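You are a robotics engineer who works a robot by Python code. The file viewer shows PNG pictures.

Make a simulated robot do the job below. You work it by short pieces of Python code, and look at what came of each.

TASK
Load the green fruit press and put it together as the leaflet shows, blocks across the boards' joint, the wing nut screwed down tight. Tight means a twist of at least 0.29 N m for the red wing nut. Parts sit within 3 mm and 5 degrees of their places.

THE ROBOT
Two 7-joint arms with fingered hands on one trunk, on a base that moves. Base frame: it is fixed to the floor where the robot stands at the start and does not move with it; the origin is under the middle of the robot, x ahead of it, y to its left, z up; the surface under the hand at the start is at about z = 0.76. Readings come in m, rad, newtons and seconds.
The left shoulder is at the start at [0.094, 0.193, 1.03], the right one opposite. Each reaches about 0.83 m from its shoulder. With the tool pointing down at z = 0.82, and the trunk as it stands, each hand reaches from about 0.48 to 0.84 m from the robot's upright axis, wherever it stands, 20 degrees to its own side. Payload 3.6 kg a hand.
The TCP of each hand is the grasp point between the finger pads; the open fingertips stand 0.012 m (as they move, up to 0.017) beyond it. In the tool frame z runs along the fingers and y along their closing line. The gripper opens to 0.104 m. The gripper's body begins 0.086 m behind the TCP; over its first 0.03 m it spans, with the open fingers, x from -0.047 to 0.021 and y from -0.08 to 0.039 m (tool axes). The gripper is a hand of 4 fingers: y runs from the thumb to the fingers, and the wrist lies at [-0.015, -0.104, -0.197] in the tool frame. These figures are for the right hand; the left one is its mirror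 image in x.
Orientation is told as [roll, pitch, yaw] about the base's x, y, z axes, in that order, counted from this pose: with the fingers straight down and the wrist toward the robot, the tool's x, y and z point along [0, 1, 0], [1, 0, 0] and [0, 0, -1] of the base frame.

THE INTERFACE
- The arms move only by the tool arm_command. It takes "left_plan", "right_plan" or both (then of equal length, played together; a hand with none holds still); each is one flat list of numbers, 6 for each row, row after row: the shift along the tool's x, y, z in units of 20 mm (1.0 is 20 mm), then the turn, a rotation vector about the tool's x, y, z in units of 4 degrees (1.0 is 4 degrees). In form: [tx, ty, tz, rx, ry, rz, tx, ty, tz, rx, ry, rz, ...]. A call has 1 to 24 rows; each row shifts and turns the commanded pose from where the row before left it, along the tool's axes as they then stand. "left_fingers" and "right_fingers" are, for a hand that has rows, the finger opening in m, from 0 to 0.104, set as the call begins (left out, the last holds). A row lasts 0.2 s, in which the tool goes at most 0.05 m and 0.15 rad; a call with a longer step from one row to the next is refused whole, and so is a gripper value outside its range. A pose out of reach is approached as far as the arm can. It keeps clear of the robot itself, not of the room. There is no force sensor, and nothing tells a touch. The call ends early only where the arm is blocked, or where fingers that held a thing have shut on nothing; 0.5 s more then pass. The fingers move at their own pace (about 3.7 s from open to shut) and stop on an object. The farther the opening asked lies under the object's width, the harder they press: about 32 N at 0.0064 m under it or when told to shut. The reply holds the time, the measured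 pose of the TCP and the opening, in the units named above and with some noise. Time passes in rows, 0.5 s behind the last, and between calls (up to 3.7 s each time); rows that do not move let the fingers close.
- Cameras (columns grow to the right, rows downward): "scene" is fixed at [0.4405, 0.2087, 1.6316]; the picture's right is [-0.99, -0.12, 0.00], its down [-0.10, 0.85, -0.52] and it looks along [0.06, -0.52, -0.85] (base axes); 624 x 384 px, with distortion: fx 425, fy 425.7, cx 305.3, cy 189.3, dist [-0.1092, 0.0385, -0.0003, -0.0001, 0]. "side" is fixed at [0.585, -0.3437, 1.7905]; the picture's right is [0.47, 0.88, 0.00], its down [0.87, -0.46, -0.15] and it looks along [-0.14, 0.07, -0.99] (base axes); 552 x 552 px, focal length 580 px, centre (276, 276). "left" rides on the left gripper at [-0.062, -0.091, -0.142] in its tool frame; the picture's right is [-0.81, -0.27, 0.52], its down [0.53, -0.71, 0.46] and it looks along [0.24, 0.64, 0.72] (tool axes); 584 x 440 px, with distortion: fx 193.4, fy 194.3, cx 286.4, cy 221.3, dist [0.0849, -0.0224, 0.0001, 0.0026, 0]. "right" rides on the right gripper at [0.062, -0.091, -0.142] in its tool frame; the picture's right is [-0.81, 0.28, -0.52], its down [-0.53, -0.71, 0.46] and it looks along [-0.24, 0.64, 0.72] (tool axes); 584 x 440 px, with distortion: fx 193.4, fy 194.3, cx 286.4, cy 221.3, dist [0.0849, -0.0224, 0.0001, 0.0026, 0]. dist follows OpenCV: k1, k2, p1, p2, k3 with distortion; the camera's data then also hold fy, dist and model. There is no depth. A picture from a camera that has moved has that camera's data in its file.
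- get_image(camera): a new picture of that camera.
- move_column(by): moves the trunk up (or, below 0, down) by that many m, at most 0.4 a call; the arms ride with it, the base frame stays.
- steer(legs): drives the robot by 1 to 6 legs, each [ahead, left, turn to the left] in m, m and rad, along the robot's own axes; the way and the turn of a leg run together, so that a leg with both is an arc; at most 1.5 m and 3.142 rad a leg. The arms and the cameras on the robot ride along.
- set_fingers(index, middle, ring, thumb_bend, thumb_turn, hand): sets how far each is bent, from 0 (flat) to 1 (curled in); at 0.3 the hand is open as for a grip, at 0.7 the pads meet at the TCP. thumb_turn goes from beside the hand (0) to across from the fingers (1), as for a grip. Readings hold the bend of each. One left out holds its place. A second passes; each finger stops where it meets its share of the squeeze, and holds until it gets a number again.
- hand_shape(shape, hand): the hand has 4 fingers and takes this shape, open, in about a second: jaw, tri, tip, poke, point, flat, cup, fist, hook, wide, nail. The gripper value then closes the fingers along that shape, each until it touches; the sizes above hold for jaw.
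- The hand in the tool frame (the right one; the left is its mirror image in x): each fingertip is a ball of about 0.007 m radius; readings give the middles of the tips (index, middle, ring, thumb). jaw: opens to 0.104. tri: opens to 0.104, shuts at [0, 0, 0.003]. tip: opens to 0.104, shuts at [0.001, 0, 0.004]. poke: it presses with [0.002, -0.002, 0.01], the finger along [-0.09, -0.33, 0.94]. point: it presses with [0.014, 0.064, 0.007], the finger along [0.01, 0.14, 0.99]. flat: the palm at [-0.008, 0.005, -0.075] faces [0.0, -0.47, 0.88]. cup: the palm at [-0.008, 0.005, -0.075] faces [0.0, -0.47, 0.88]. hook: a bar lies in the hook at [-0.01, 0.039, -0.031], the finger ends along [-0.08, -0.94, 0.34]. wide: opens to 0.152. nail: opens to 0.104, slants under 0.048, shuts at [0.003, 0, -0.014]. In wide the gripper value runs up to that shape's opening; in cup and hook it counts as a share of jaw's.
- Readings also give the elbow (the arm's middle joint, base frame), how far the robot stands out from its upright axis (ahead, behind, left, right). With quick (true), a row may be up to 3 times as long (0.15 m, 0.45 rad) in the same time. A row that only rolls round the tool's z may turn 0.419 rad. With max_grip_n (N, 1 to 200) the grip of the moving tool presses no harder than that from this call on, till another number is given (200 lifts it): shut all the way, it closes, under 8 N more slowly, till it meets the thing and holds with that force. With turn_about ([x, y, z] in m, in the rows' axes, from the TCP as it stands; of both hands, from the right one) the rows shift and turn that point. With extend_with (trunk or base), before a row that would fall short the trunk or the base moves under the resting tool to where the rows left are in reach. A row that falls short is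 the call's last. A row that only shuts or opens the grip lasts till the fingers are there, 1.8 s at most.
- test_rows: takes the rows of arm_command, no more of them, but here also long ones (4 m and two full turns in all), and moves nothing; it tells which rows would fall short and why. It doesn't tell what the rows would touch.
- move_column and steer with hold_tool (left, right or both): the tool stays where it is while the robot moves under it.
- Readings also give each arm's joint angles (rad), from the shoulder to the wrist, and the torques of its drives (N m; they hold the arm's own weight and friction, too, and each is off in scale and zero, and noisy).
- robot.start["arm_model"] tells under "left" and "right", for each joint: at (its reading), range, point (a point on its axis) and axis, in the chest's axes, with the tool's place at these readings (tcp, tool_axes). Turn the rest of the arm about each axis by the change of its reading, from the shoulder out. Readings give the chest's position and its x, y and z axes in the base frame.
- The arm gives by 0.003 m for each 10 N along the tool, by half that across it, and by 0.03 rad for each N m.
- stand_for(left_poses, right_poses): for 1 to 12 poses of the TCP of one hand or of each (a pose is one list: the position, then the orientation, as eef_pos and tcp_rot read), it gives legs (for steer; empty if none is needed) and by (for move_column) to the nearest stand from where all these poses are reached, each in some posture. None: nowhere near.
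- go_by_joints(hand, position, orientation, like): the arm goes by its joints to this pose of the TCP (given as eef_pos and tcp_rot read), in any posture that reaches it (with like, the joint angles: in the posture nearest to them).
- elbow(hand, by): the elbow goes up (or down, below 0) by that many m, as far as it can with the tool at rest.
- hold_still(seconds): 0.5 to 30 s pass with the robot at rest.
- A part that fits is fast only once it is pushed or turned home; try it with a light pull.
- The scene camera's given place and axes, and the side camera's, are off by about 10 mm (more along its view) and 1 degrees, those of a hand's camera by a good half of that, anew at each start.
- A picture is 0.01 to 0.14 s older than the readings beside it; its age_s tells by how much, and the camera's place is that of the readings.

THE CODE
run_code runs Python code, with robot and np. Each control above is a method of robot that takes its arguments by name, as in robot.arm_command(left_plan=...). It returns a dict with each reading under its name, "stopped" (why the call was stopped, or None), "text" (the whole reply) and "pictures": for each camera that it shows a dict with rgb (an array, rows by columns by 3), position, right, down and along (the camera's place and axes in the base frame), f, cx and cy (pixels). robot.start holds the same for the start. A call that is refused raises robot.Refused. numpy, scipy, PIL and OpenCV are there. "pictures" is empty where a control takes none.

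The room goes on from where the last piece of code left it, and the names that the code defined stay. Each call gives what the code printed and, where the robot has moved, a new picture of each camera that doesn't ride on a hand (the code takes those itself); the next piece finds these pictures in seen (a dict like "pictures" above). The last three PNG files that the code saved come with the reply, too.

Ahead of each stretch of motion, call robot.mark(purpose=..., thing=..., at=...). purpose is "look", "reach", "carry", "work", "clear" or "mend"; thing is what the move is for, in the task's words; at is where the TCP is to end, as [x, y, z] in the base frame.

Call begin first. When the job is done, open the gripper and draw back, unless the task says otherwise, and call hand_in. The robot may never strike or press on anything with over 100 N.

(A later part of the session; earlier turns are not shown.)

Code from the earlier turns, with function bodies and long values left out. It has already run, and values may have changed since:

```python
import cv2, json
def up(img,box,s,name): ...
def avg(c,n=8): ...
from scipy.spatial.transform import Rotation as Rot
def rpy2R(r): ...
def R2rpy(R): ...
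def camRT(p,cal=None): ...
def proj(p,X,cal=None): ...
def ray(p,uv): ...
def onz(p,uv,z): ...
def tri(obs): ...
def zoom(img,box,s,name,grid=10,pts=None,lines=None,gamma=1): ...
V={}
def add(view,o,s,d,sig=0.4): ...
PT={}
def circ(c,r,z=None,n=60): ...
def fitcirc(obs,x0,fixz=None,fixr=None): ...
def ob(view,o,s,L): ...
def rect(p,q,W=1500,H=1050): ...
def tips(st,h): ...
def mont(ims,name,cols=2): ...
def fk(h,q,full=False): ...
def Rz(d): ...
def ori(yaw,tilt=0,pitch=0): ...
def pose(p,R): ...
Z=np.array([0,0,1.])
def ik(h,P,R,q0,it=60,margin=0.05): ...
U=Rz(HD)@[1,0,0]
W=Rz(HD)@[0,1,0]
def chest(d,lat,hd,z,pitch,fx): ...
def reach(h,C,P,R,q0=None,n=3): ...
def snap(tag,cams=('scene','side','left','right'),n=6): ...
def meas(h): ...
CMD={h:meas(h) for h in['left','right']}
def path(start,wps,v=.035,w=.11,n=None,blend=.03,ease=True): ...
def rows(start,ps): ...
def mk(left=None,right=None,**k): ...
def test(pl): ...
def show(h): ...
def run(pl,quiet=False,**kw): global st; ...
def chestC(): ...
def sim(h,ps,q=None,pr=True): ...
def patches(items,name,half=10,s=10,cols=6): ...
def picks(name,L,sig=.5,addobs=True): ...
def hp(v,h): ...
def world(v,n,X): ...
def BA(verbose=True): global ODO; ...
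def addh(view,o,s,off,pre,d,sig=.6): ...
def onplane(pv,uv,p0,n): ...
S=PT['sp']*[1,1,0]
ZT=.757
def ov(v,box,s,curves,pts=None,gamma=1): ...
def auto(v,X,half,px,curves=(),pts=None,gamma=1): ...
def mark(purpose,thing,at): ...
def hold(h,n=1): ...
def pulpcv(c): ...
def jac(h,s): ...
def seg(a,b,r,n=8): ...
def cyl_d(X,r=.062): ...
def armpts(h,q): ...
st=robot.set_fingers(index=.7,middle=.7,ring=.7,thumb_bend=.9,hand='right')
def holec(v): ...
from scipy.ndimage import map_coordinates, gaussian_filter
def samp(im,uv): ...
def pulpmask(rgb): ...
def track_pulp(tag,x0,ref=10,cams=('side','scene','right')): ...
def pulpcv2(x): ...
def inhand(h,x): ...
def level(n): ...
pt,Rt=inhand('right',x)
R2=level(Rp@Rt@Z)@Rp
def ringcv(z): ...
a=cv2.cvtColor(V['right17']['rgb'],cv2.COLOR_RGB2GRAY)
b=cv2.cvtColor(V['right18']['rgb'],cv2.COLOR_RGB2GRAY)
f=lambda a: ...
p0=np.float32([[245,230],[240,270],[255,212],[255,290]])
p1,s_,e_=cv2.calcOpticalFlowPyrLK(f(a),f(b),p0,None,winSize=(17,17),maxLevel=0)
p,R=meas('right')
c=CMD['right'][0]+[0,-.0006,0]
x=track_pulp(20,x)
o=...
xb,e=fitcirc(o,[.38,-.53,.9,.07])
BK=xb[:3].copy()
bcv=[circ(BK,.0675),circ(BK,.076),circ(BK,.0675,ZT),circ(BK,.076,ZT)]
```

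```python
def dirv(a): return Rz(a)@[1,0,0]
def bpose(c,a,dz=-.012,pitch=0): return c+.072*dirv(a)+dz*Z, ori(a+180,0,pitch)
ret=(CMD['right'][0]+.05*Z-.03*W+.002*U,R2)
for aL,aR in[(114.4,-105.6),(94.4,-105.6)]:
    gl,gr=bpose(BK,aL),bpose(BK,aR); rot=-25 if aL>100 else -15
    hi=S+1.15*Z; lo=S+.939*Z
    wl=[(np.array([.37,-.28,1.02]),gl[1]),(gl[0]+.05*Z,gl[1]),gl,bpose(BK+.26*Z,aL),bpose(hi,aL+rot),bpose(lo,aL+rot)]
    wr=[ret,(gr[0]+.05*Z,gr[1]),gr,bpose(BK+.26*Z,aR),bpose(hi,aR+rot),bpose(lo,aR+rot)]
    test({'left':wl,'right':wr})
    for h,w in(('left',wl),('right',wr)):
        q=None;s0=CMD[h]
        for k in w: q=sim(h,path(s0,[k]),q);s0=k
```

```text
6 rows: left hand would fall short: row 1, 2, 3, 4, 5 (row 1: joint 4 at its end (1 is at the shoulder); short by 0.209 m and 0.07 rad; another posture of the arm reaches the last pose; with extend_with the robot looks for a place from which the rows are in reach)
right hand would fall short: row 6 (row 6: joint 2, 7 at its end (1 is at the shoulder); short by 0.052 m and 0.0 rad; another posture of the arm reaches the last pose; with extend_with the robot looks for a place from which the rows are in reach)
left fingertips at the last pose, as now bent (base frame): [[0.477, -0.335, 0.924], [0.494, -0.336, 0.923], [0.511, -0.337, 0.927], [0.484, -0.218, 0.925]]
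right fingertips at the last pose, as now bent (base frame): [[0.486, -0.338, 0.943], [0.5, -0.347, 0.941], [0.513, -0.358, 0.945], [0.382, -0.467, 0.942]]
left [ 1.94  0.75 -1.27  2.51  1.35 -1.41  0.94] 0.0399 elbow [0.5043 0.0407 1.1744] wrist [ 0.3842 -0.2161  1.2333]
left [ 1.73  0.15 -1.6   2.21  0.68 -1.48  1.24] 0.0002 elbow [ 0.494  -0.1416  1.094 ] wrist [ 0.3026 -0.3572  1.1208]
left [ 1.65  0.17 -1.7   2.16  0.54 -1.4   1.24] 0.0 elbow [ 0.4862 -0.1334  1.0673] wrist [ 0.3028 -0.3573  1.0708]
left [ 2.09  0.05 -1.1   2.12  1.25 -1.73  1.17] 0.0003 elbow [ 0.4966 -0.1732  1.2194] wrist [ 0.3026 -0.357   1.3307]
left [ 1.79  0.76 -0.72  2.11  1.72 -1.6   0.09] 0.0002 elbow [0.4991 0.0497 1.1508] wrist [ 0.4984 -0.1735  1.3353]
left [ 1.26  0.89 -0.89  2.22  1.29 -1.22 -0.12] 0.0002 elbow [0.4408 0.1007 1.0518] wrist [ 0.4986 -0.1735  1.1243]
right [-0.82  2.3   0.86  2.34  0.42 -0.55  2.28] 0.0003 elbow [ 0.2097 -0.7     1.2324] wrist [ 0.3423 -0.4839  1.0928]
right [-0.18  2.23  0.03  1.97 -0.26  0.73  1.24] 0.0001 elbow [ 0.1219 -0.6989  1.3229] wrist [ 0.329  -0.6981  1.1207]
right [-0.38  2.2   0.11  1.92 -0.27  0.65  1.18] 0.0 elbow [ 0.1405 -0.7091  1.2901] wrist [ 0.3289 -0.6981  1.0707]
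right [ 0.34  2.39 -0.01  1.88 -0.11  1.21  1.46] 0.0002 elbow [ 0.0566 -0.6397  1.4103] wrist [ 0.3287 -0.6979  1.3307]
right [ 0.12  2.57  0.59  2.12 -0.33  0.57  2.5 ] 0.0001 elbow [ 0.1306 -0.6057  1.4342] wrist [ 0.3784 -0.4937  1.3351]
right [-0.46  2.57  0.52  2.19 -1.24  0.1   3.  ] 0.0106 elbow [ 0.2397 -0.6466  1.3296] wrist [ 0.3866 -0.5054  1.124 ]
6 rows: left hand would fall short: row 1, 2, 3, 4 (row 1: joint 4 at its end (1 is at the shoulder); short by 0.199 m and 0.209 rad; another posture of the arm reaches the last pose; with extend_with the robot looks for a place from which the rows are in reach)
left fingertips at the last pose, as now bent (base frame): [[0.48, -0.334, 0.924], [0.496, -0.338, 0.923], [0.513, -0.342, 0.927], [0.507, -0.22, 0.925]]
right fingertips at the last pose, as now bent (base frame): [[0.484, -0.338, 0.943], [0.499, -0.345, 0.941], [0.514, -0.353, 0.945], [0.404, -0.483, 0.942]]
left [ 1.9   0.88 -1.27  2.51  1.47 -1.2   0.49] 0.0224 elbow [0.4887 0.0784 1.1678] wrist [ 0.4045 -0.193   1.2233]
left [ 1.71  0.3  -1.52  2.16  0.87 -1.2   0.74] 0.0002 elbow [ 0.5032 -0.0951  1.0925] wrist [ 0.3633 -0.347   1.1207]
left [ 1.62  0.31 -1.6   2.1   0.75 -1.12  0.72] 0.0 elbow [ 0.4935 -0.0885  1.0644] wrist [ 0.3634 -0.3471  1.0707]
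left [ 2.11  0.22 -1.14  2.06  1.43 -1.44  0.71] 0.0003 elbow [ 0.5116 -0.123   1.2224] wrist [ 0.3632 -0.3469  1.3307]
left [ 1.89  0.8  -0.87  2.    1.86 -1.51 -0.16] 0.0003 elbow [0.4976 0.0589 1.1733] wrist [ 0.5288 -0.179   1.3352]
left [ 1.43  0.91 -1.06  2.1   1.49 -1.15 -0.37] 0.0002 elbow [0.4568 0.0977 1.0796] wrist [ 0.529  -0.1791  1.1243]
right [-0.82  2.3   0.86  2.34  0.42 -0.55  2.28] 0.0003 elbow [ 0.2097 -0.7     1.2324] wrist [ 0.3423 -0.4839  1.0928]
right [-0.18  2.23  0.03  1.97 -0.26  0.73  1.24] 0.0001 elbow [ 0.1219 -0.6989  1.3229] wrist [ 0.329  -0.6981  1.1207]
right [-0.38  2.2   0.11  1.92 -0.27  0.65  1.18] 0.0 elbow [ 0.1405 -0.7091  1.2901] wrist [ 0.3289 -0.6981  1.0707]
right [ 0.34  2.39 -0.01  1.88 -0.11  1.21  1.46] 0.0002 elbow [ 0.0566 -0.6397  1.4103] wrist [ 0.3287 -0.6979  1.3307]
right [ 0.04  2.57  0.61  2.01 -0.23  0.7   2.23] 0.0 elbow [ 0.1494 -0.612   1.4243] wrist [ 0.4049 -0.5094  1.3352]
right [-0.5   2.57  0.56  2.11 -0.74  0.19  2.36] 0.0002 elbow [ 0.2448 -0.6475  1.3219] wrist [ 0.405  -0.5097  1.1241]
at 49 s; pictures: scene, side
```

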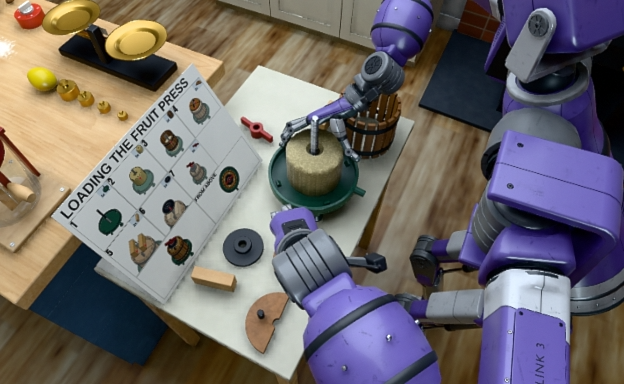

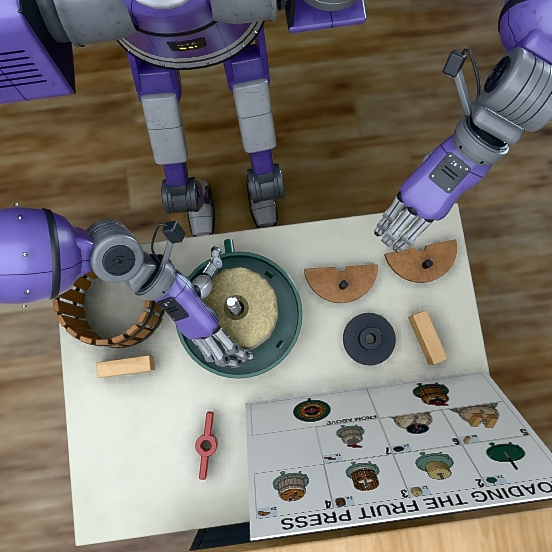

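```python
def sp_clear(h,q):
    A=armpts(h,q); F=np.r_[np.linspace(A[6],A[5],5),np.linspace(A[5],A[4],12),np.linspace(A[4],A[3],6)]; sp=np.linspace(S+.81*Z,S+1.007*Z,20)
    return np.linalg.norm(F[:,None]-sp[None],axis=2).min().round(3)
for aL,aR,rot in[(94.4,-85.6,-20),(114.4,-85.6,-25),(94.4,-105.6,-5)]:
    gl,gr=bpose(BK,aL),bpose(BK,aR)
    hi=S+1.15*Z; lo=S+.939*Z
    wl=[(np.array([.48,-.22,1.07]),gl[1]),(np.array([.42,-.38,1.05]),gl[1]),(gl[0]+.05*Z,gl[1]),gl,bpose(BK+.13*Z+.01*U,aL),bpose(BK+.26*Z+[.075,.06,0],aL+rot/2),bpose(hi,aL+rot),bpose(lo,aL+rot)]
    wr=[ret,(np.array([.41,-.52,.97]),ori(aR+130,15)),(gr[0]+.05*Z,gr[1]),gr,bpose(BK+.13*Z+.01*U,aR),bpose(BK+.26*Z+[.075,.06,0],aR+rot/2),bpose(hi,aR+rot),bpose(lo,aR+rot)]
    print(aL,aR,rot);test({'left':wl,'right':wr})
    for h,w in(('left',wl),('right',wr)):
        q=None;s0=CMD[h]
        for k in w: q=sim(h,path(s0,[k]),q,pr=False);s0=k; print(h,q.round(2),sp_clear(h,q))
```

```text
94.4 -85.6 -20
8 rows: every row is in reach
left fingertips at the last pose, as now bent (base frame): [[0.481, -0.334, 0.924], [0.497, -0.339, 0.923], [0.513, -0.345, 0.927], [0.518, -0.223, 0.925]]
right fingertips at the last pose, as now bent (base frame): [[0.481, -0.338, 0.943], [0.498, -0.341, 0.941], [0.514, -0.345, 0.945], [0.441, -0.499, 0.942]]
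left [ 2.05  1.21 -1.28  2.31  1.8  -1.14 -0.02] 0.296
left [ 2.09  0.62 -1.41  2.24  1.41 -1.13  0.54] 0.208
left [ 1.85  0.3  -1.64  2.16  0.89 -1.09  0.83] 0.139
left [ 1.75  0.3  -1.72  2.1   0.76 -1.03  0.83] 0.12
left [ 2.01  0.3  -1.5   2.15  1.14 -1.15  0.78] 0.187
left [ 2.17  0.55 -1.25  1.98  1.74 -1.24  0.17] 0.282
left [ 2.08  0.86 -1.13  1.94  2.   -1.39 -0.33] 0.319
left [ 1.67  0.94 -1.34  2.04  1.65 -1.02 -0.5 ] 0.162
right [-0.82  2.3   0.86  2.34  0.42 -0.55  2.28] 0.162
right [-0.21  2.49  0.13  1.99  0.17  0.57  1.66] 0.293
right [-0.38  2.36  0.2   1.77 -0.25  0.97  1.01] 0.337
right [-0.54  2.36  0.25  1.72 -0.25  0.89  0.95] 0.33
right [-0.18  2.38  0.19  1.75 -0.22  1.14  1.1 ] 0.363
right [-0.01  2.57  0.31  1.68 -0.01  1.22  1.42] 0.383
right [-0.13  2.57  0.72  1.82 -0.22  0.92  1.98] 0.319
right [-0.6   2.57  0.66  1.92 -0.46  0.47  1.86] 0.162
114.4 -85.6 -25
8 rows: every row is in reach
left fingertips at the last pose, as now bent (base frame): [[0.477, -0.335, 0.924], [0.494, -0.336, 0.923], [0.511, -0.337, 0.927], [0.484, -0.218, 0.925]]
right fingertips at the last pose, as now bent (base frame): [[0.482, -0.338, 0.943], [0.498, -0.342, 0.941], [0.514, -0.348, 0.945], [0.428, -0.495, 0.942]]
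left [ 2.06  1.21 -1.26  2.44  1.55 -1.2   0.48] 0.296
left [ 2.09  0.55 -1.39  2.32  1.2  -1.33  1.02] 0.215
left [ 1.85  0.14 -1.69  2.21  0.72 -1.39  1.34] 0.16
left [ 1.77  0.15 -1.79  2.16  0.58 -1.33  1.35] 0.137
left [ 2.    0.15 -1.5   2.22  0.97 -1.45  1.28] 0.211
left [ 2.16  0.5  -1.19  2.13  1.51 -1.37  0.67] 0.288
left [ 2.02  0.89 -1.03  2.11  1.83 -1.38  0.05] 0.319
left [ 1.58  0.99 -1.27  2.22  1.36 -1.   -0.06] 0.162
right [-0.82  2.3   0.86  2.34  0.42 -0.55  2.28] 0.162
right [-0.21  2.49  0.13  1.99  0.17  0.57  1.66] 0.293
right [-0.38  2.36  0.2   1.77 -0.25  0.97  1.01] 0.337
right [-0.54  2.36  0.25  1.72 -0.25  0.89  0.95] 0.33
right [-0.18  2.38  0.19  1.75 -0.22  1.14  1.1 ] 0.363
right [0.02 2.56 0.29 1.71 0.   1.19 1.44] 0.384
right [-0.07  2.57  0.67  1.89 -0.21  0.84  2.05] 0.319
right [-0.56  2.57  0.62  1.99 -0.48  0.37  1.95] 0.162
94.4 -105.6 -5
8 rows: every row is in reach
left fingertips at the last pose, as now bent (base frame): [[0.477, -0.335, 0.924], [0.494, -0.336, 0.923], [0.511, -0.337, 0.927], [0.484, -0.218, 0.925]]
right fingertips at the last pose, as now bent (base frame): [[0.482, -0.338, 0.943], [0.499, -0.342, 0.941], [0.514, -0.348, 0.945], [0.429, -0.495, 0.942]]
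left [ 2.05  1.21 -1.28  2.31  1.8  -1.14 -0.02] 0.296
left [ 2.09  0.62 -1.41  2.24  1.41 -1.13  0.54] 0.208
left [ 1.85  0.3  -1.64  2.16  0.89 -1.09  0.83] 0.139
left [ 1.75  0.3  -1.72  2.1   0.76 -1.03  0.83] 0.12
left [ 2.01  0.3  -1.5   2.15  1.14 -1.15  0.78] 0.187
left [ 2.2   0.55 -1.26  2.06  1.65 -1.25  0.39] 0.284
left [ 2.12  0.92 -1.15  2.11  1.87 -1.31  0.03] 0.319
left [ 1.69  1.   -1.41  2.22  1.38 -0.93 -0.05] 0.162
right [-0.82  2.3   0.86  2.34  0.42 -0.55  2.28] 0.162
right [-0.11  2.46  0.05  2.16  0.38  0.27  1.71] 0.294
right [-0.18  2.3  -0.03  1.97 -0.12  0.71  1.12] 0.355
right [-0.37  2.27  0.05  1.92 -0.13  0.64  1.06] 0.348
right [ 0.04  2.37 -0.07  1.95 -0.08  0.89  1.21] 0.378
right [0.14 2.57 0.19 1.83 0.05 1.06 1.53] 0.386
right [-0.07  2.57  0.67  1.89 -0.21  0.84  2.05] 0.319
right [-0.56  2.57  0.62  1.99 -0.48  0.37  1.95] 0.162
at 49 s; pictures: scene, side
```

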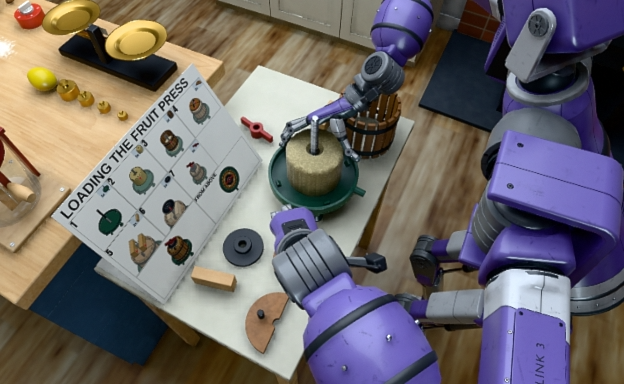

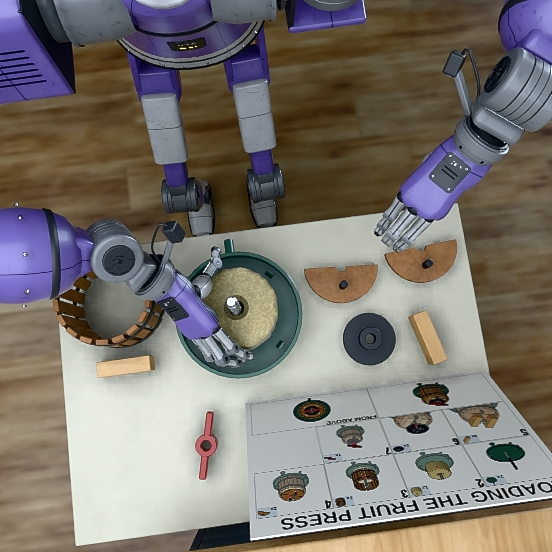

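```python
aL,aR,rot=114.4,-85.6,-20
def bpose(c,a,sg,dz=-.008):
    R=ori(a+180); return c+.072*dirv(a)+dz*Z+sg*.0025*R[:,0], R
gl,gr=bpose(BK,aL,-1),bpose(BK,aR,1)
mark('clear','fruit pulp',ret[0])
run(mk(right=[ret],v=.022),quiet=True)
pl=mk(left=[(np.array([.48,-.22,1.07]),gl[1]),(np.array([.41,-.37,1.06]),gl[1]),(gl[0]+.05*Z,gl[1])],right=[(np.array([.41,-.54,.98]),ori(aR+130,15)),(gr[0]+.05*Z,gr[1])])
r=test(pl)
if 'every row is in reach' in r['text']:
    mark('reach','basket',gr[0])
    run(pl,left_fingers=.04,right_fingers=.04)
    print(sp_clear('left',st['left_joint angles']))
    snap(21)
    mont([auto(v,BK,.12,600,bcv[:2],np.r_[tips(st,'left'),tips(st,'right')]) for v in['side21','scene21','right21','left21']],'a.png')
```

```text
20 rows: every row is in reach
left fingertips at the last pose, as now bent (base frame): [[0.349, -0.514, 0.923], [0.365, -0.508, 0.922], [0.381, -0.502, 0.926], [0.306, -0.405, 0.924]]
right fingertips at the last pose, as now bent (base frame): [[0.354, -0.513, 0.943], [0.371, -0.511, 0.941], [0.388, -0.509, 0.945], [0.372, -0.679, 0.944]]
t 54.9 chest [0.1251, -0.2337, 1.1941]
left pos [ 0.3321 -0.4581  0.927 ] err mm [ 2.2  1.5 -0.5] rot err deg [ 0.31  0.14 -0.23] w 0.0402 bend [0.54, 0.55, 0.55, 0.54, 1.0]
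   tips [[-0.0067, 0.0271, 0.004], [0.011, 0.0269, 0.0041], [0.0264, 0.0276, 0.0002], [0.0006, -0.0281, 0.0031]]
   q [1.874, 0.14, -1.681, 2.215, 0.742, -1.393, 1.342] tau [8.73, -1.0, 6.99, 1.24, -0.53, 0.26, -0.1] elbow [0.5041, -0.1496, 1.1303]
right pos [ 0.366  -0.5938  0.9273] err mm [ 1.   2.3 -0.2] rot err deg [-0.02  0.29 -0.09] w 0.0389 bend [0.55, 0.55, 0.55, 0.55, 1.0]
   tips [[0.0065, 0.0269, 0.0043], [-0.0102, 0.0273, 0.0037], [-0.0279, 0.0274, 0.0014], [-0.0001, -0.0283, 0.0028]]
   q [-0.382, 2.267, 0.298, 1.782, -0.384, 1.009, 1.136] tau [12.09, 6.5, 5.96, -2.91, 0.61, 0.41, 0.01] elbow [0.1591, -0.7021, 1.3033]
0.161
side21 origin [ 26 220] scale 3.9474
scene21 origin [321  53] scale 6.1224
right21 origin [189 130] scale 3.2967
left21 origin [189 129] scale 3.2258
at 55 s; pictures: scene, side, a.png
```

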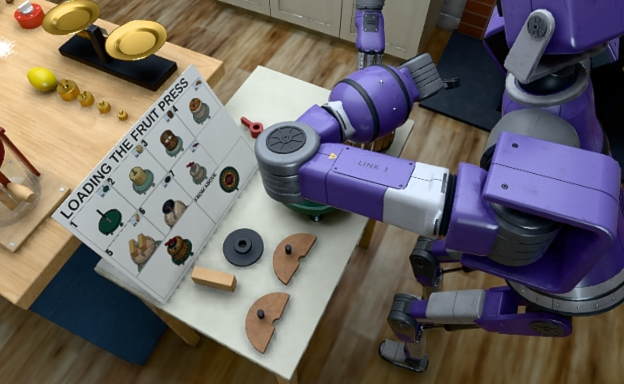

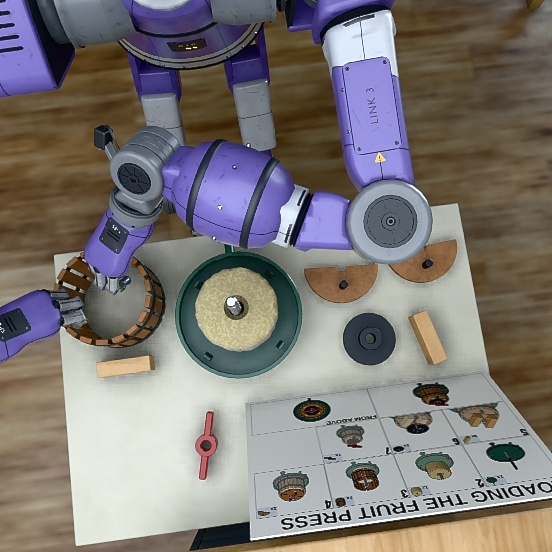

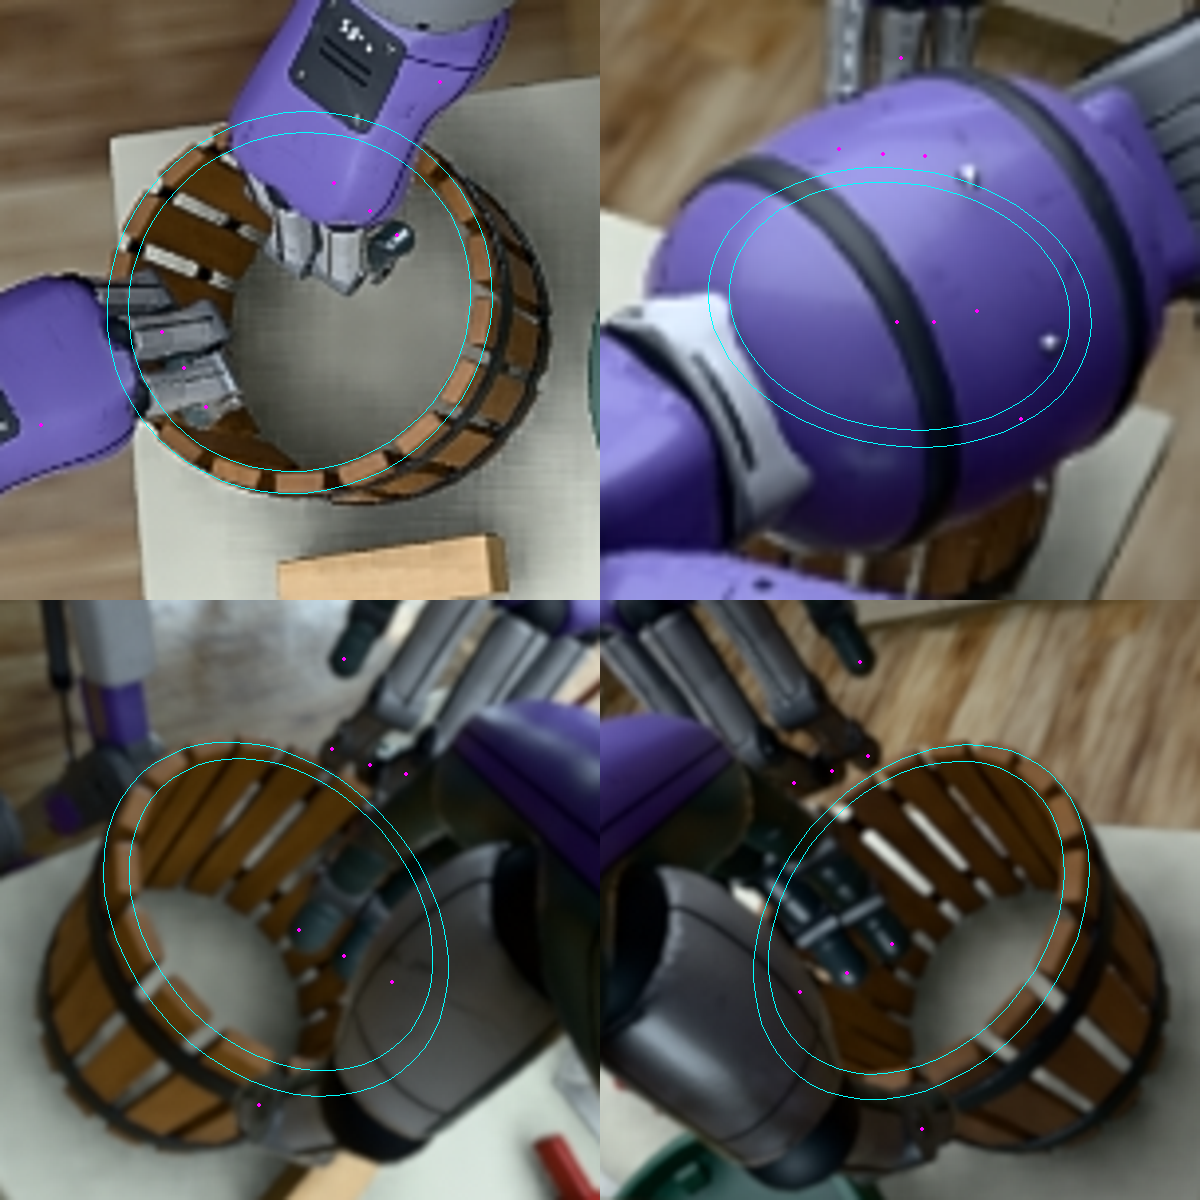

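```python
run(mk(left=[gl],right=[gr],v=.016),left_fingers=.022,right_fingers=.022)
run(hold(['left','right'],1),left_fingers=0.,right_fingers=0.,max_grip_n=24)
snap(22)
def bplan(wps,start,**k):
    ps=path((start[0],Rz(start[1])),[(w[0],Rz(w[1]))+tuple(w[2:]) for w in wps],**k)
    an=lambda R:np.degrees(np.arctan2(R[1,0],R[0,0]))
    return {'left':[bpose(c,aL+an(R),-1) for c,R in ps],'right':[bpose(c,aR+an(R),1) for c,R in ps]}
def bcurves(c): return [circ(c,.068),circ(c,.076),circ(c-.1285*Z,.068),circ(c-.1285*Z,.076)]
mont([auto(v,BK,.12,600,bcurves(BK),np.r_[tips(st,'left'),tips(st,'right')]) for v in['side22','scene22','right22','left22']],'a.png')
```

```text
t 56.4 chest [0.1251, -0.2337, 1.1938]
left pos [ 0.3307 -0.4589  0.876 ] err mm [ 0.8  0.7 -1.5] rot err deg [0.16 0.07 0.23] w 0.0206 bend [0.62, 0.62, 0.62, 0.62, 1.0]
   tips [[-0.0058, 0.0173, 0.0038], [0.0111, 0.0183, 0.0046], [0.0271, 0.0178, 0.0002], [-0.0007, -0.0172, 0.0032]]
   q [1.789, 0.138, -1.791, 2.162, 0.597, -1.337, 1.368] tau [9.27, -1.34, 7.19, 1.52, -0.43, 0.26, -0.2] elbow [0.4964, -0.1475, 1.1036]
right pos [ 0.3662 -0.5947  0.8766] err mm [ 1.2  1.4 -0.9] rot err deg [-0.02  0.29 -0.21] w 0.0207 bend [0.62, 0.62, 0.61, 0.62, 1.0]
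   tips [[0.0061, 0.0186, 0.0046], [-0.0111, 0.0187, 0.0039], [-0.0287, 0.0187, 0.0003], [0.0003, -0.021, 0.0039]]
   q [-0.545, 2.279, 0.332, 1.735, -0.379, 0.923, 1.066] tau [11.67, 5.32, 5.84, -2.53, 0.41, 0.37, -0.02] elbow [0.1786, -0.7009, 1.2736]
t 57.9 chest [0.1254, -0.2338, 1.1938]
left pos [ 0.3322 -0.4586  0.8761] err mm [ 2.3  1.  -1.4] rot err deg [0.16 0.07 0.23] w 0.0041 bend [0.68, 0.69, 0.65, 0.68, 1.0]
   tips [[-0.0059, 0.0075, 0.0038], [0.0095, 0.0099, 0.0026], [0.0273, 0.0152, -0.0005], [-0.0017, -0.0099, 0.0032]]
   q [1.791, 0.14, -1.791, 2.162, 0.599, -1.335, 1.367] tau [9.05, -1.93, 7.38, 2.08, -0.43, 0.53, 0.01] elbow [0.4961, -0.1487, 1.1012]
right pos [ 0.3662 -0.5951  0.8763] err mm [ 1.2  1.  -1.2] rot err deg [-0.02  0.23 -0.03] w 0.0031 bend [0.7, 0.69, 0.66, 0.68, 1.0]
   tips [[0.0027, 0.0062, 0.0039], [-0.0102, 0.0086, 0.0043], [-0.027, 0.0128, 0.0007], [0.0001, -0.0113, 0.0033]]
   q [-0.546, 2.279, 0.333, 1.735, -0.38, 0.925, 1.063] tau [12.91, 5.46, 6.08, -2.46, 0.78, 0.44, 0.0] elbow [0.1786, -0.7009, 1.2736]
side22 origin [ 26 220] scale 3.9474
scene22 origin [321  53] scale 6.1224
right22 origin [197  94] scale 2.8302
left22 origin [148  91] scale 2.7523
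at 58 s; pictures: scene, side, a.png
```

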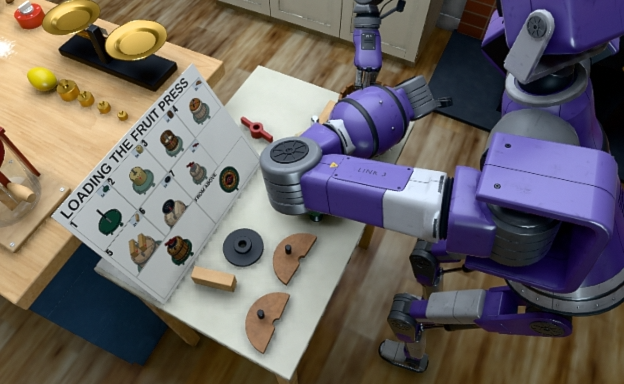

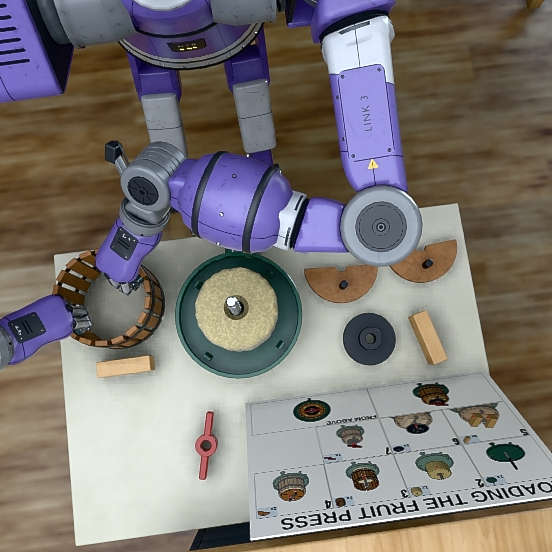

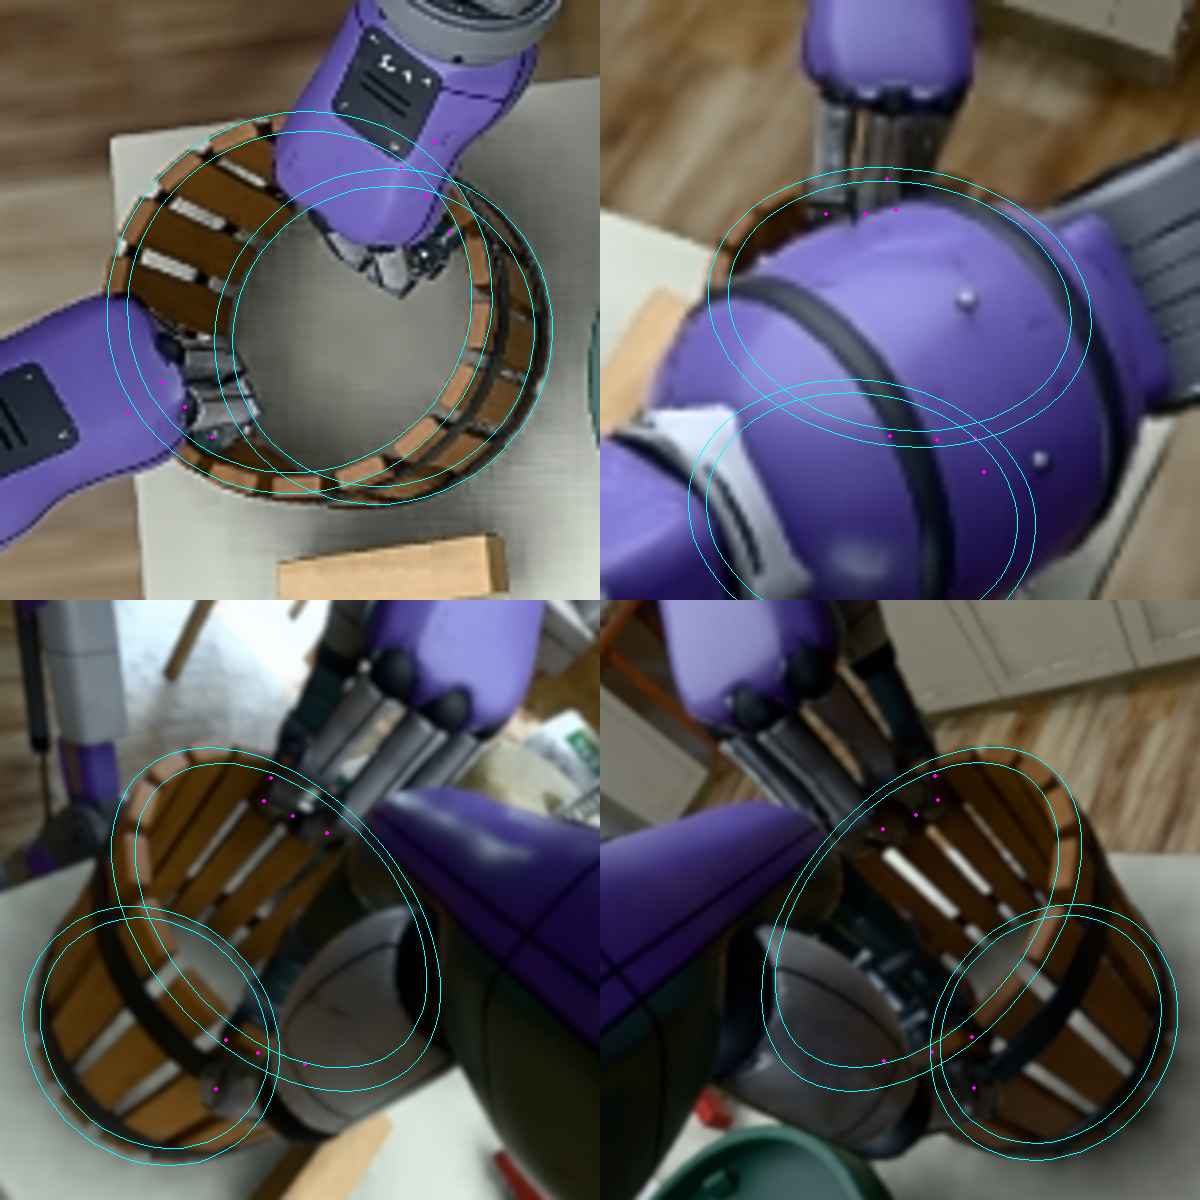

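```python
hi=S+1.158*Z; lo=S+.9395*Z
mark('carry','basket',bpose(lo,aR+rot,1)[0])
run(bplan([(BK+.04*Z,0)],(BK,0),v=.014))
snap(23)
mont([auto(v,BK+.04*Z,.12,600,bcurves(BK+.04*Z+[.001,0,0])) for v in['side23','scene23','right23','left23']],'a.png')
```

```text
t 59.3 chest [0.1253, -0.234, 1.1938]
left pos [ 0.3304 -0.4583  0.9164] err mm [ 0.5  1.3 -1.1] rot err deg [0.16 0.07 0.23] w 0.0036 bend [0.68, 0.69, 0.65, 0.68, 1.0]
   tips [[-0.0059, 0.0075, 0.0038], [0.0095, 0.0099, 0.0026], [0.0273, 0.0152, -0.0005], [-0.0017, -0.0099, 0.0032]]
   q [1.85, 0.14, -1.696, 2.208, 0.709, -1.393, 1.347] tau [9.13, -2.02, 7.82, 1.45, -0.65, 0.43, -0.03] elbow [0.503, -0.1464, 1.1258]
right pos [ 0.3662 -0.5939  0.9179] err mm [1.2 2.2 0.4] rot err deg [-0.03  0.34 -0.03] w 0.0024 bend [0.7, 0.69, 0.66, 0.68, 1.0]
   tips [[0.0022, 0.007, 0.0037], [-0.0115, 0.0085, 0.0044], [-0.0267, 0.0127, 0.0011], [0.0001, -0.0113, 0.0033]]
   q [-0.414, 2.274, 0.3, 1.773, -0.377, 0.991, 1.117] tau [12.6, 6.19, 6.66, -3.16, 0.86, 0.27, 0.12] elbow [0.1632, -0.6975, 1.2964]
side23 origin [ 14 213] scale 3.75
scene23 origin [321  39] scale 5.8824
right23 origin [195  94] scale 2.8302
left23 origin [151  94] scale 2.7778
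at 59 s; pictures: scene, side, a.png
```

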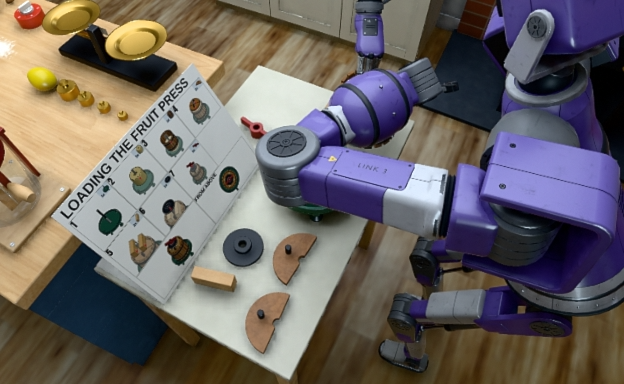

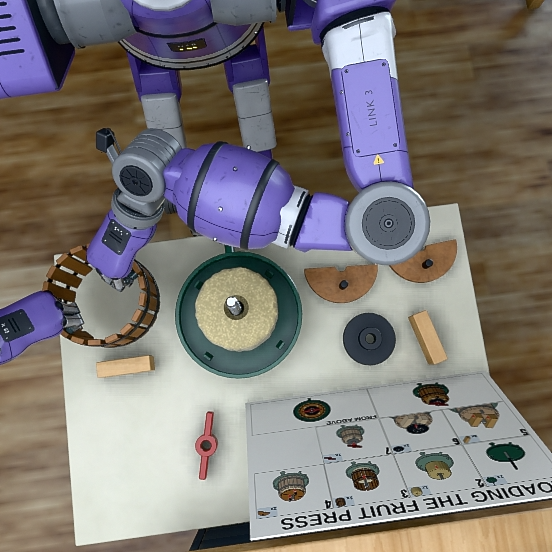

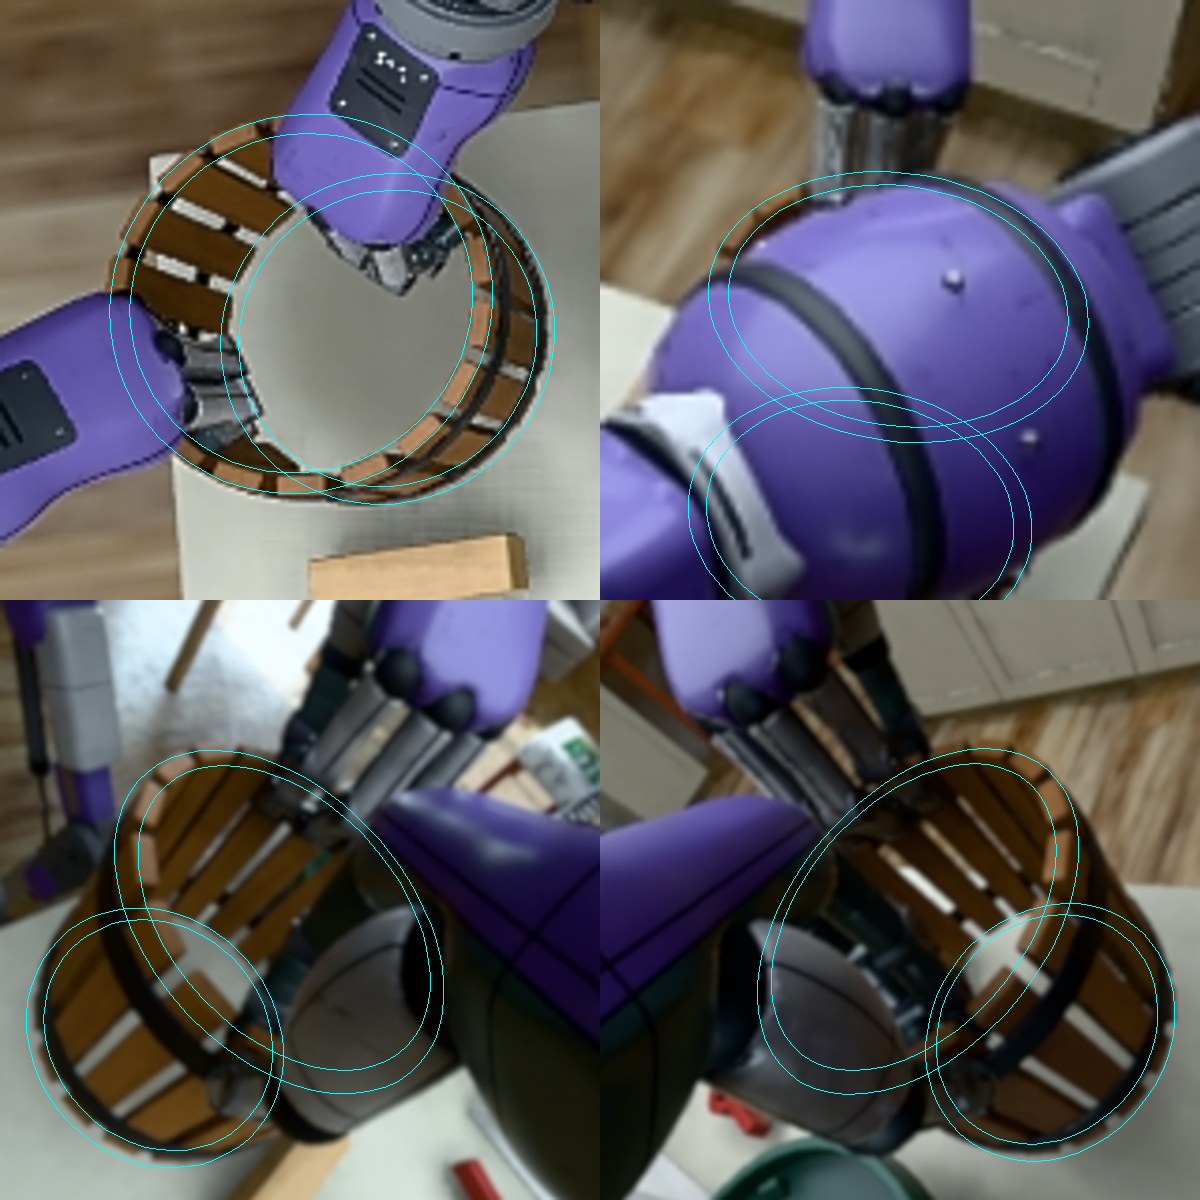

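```python
c1=S+1.05*Z
pl=bplan([(BK+.15*Z+.012*U,0),(BK+.268*Z+[.06,.045,0],rot/2),(hi,rot),(c1,rot)],(BK+.04*Z,0),v=.024,blend=.025)
for (pl_,Rl),(pr_,Rr) in zip(pl['left'],pl['right']):
    c=pr_+.072*Rr[:,1]+.008*Z; print(np.round([np.linalg.norm((c-S)[:2]),c[2]-.1285],3),end=' ')
r=test(pl)
if 'every row is in reach' in r['text']:
    run(pl); snap(24)
    mont([auto(v,c1-.06*Z,.11,650,bcurves(c1)) for v in['side24','scene24','right24','left24']],'a.png')
```

```text
[0.213 0.81 ] [0.212 0.832] [0.212 0.855] [0.211 0.878] [0.209 0.901] [0.202 0.922] [0.191 0.942] [0.179 0.961] [0.168 0.981] [0.157 1.001] [0.144 1.018] [0.125 1.025] [0.102 1.026] [0.079 1.027] [0.056 1.028] [0.033 1.028] [0.012 1.027] [0.003 1.014] [0.003 0.993] [0.003 0.97 ] [0.002 0.947] [0.002 0.93 ] [0.002 0.921] 23 rows: every row is in reach
left fingertips at the last pose, as now bent (base frame): [[0.469, -0.286, 1.037], [0.485, -0.287, 1.038], [0.503, -0.291, 1.041], [0.472, -0.268, 1.038]]
right fingertips at the last pose, as now bent (base frame): [[0.462, -0.411, 1.038], [0.475, -0.412, 1.038], [0.491, -0.413, 1.041], [0.459, -0.429, 1.039]]
t 64.4 chest [0.1253, -0.2333, 1.195]
left pos [ 0.4749 -0.2777  1.0418] err mm [ 1.   0.5 -0.2] rot err deg [ 0.12 -0.05  0.23] w 0.0037 bend [0.68, 0.69, 0.65, 0.67, 1.0]
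   tips [[-0.0059, 0.0075, 0.0038], [0.0103, 0.0106, 0.0042], [0.0266, 0.0141, -0.0001], [-0.0017, -0.0099, 0.0032]]
   q [1.77, 0.955, -1.066, 2.292, 1.538, -1.251, 0.168] tau [8.96, 1.56, 7.52, -0.12, 0.31, 1.0, -0.12] elbow [0.4737, 0.1004, 1.148]
right pos [ 0.463  -0.4189  1.0418] err mm [ 2.9 -0.4 -0.2] rot err deg [ 0.29 -0.02 -0.2 ] w 0.0025 bend [0.7, 0.69, 0.66, 0.68, 1.0]
   tips [[0.0059, 0.0077, 0.0038], [-0.0114, 0.0079, 0.0037], [-0.0267, 0.0127, 0.0011], [0.0001, -0.0113, 0.0033]]
   q [-0.41, 2.459, 0.838, 1.936, -0.545, 0.74, 2.114] tau [14.85, 1.84, 7.7, -3.72, 0.55, -0.64, 0.09] elbow [0.2122, -0.662, 1.3363]
side24 origin [153 224] scale 4.1139
scene24 origin [260  68] scale 5.9091
right24 origin [195 142] scale 4.0123
left24 origin [204 143] scale 3.9634
at 64 s; pictures: scene, side, a.png
```

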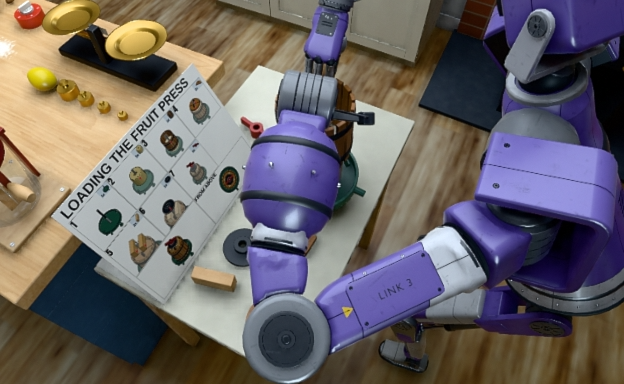

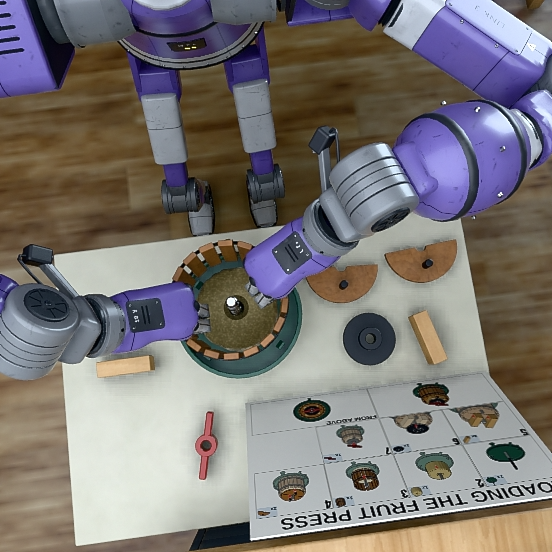

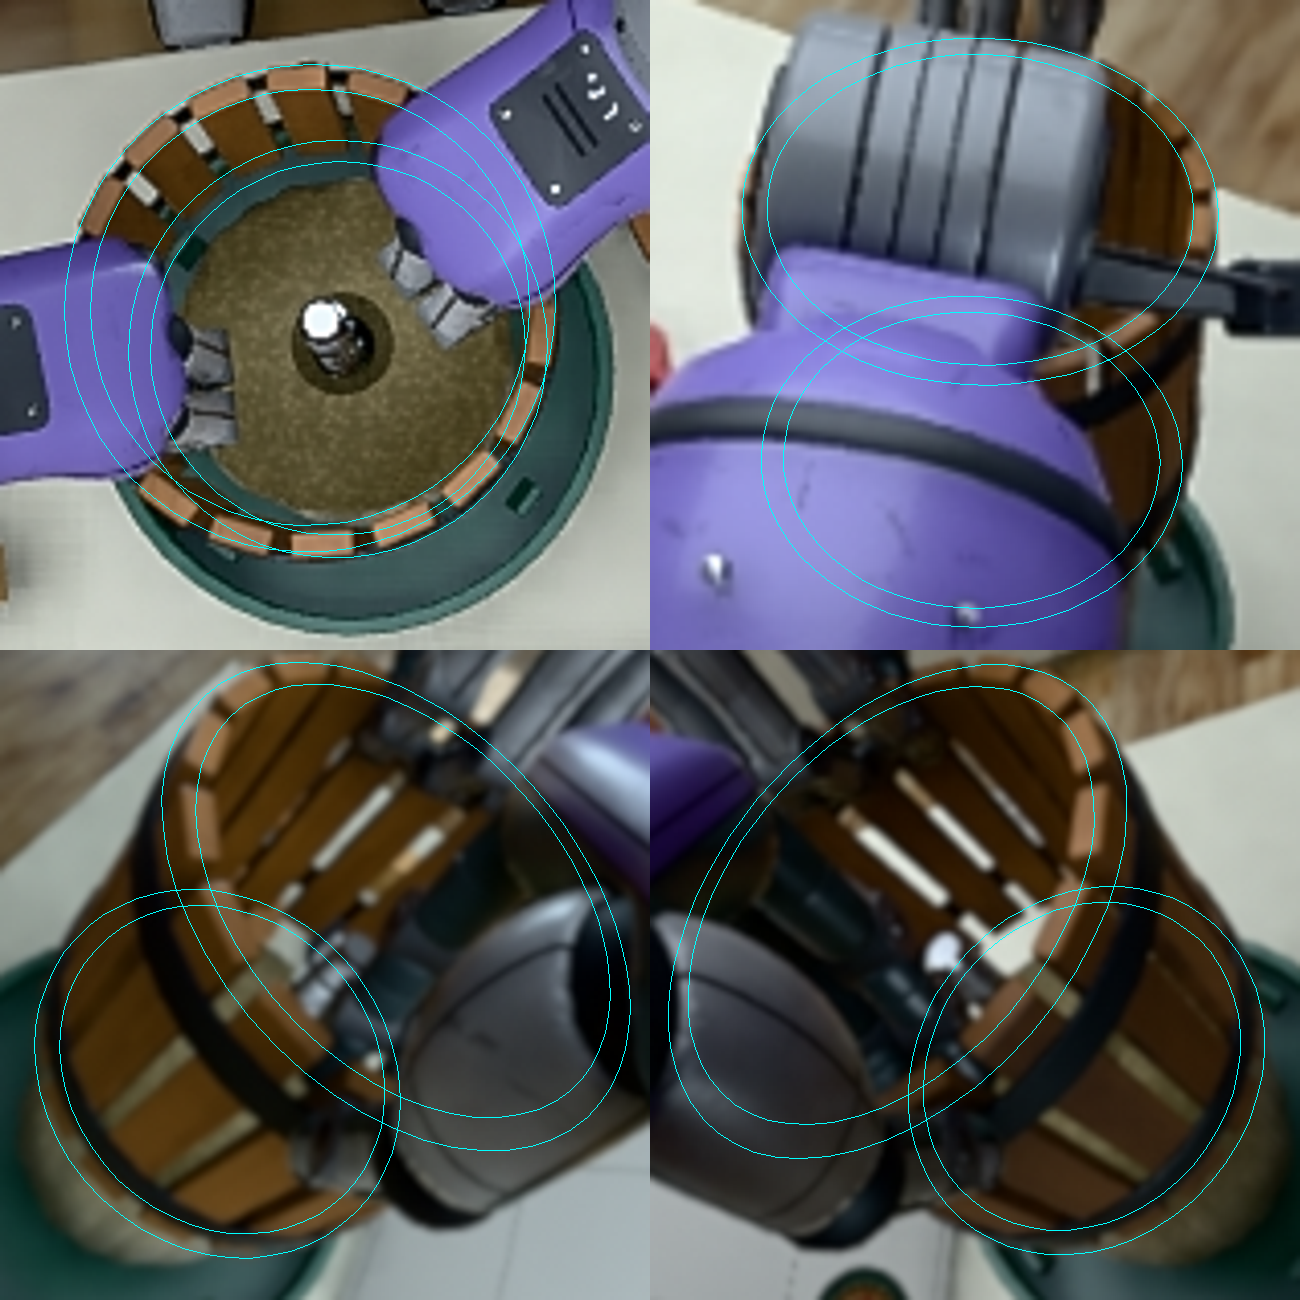

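```python
c2=S+.952*Z
run(bplan([(c2,rot)],(c1,rot),v=.014)); snap(25)
mont([auto(v,c2-.06*Z,.11,650,bcurves(c2)) for v in['side25','scene25','right25','left25']],'a.png')
```

```text
t 66.7 chest [0.1252, -0.2333, 1.195]
left pos [ 0.4735 -0.2777  0.9421] err mm [-0.4  0.5 -1.9] rot err deg [ 0.12 -0.05  0.23] w 0.0038 bend [0.68, 0.69, 0.65, 0.67, 1.0]
   tips [[-0.0059, 0.0075, 0.0038], [0.0103, 0.0106, 0.0042], [0.0266, 0.0141, -0.0001], [-0.0003, -0.0101, 0.003]]
   q [1.56, 0.991, -1.208, 2.297, 1.283, -1.066, 0.115] tau [8.18, 3.51, 7.24, 1.88, 0.33, 0.73, -0.09] elbow [0.4576, 0.1159, 1.108]
right pos [ 0.4621 -0.4176  0.9441] err mm [2.  0.9 0.1] rot err deg [ 0.18  0.01 -0.14] w 0.0023 bend [0.7, 0.69, 0.65, 0.68, 1.0]
   tips [[0.0059, 0.0077, 0.0038], [-0.0086, 0.0084, 0.0039], [-0.0287, 0.0125, 0.0008], [0.0001, -0.0113, 0.0033]]
   q [-0.644, 2.471, 0.812, 1.941, -0.707, 0.562, 2.091] tau [15.41, 1.11, 8.24, -2.78, 0.34, -0.64, 0.07] elbow [0.2411, -0.6683, 1.2844]
side25 origin [165 239] scale 4.5775
scene25 origin [264 103] scale 6.5
right25 origin [195 142] scale 4.0123
left25 origin [202 143] scale 3.9634
at 67 s; pictures: scene, side, a.png
```

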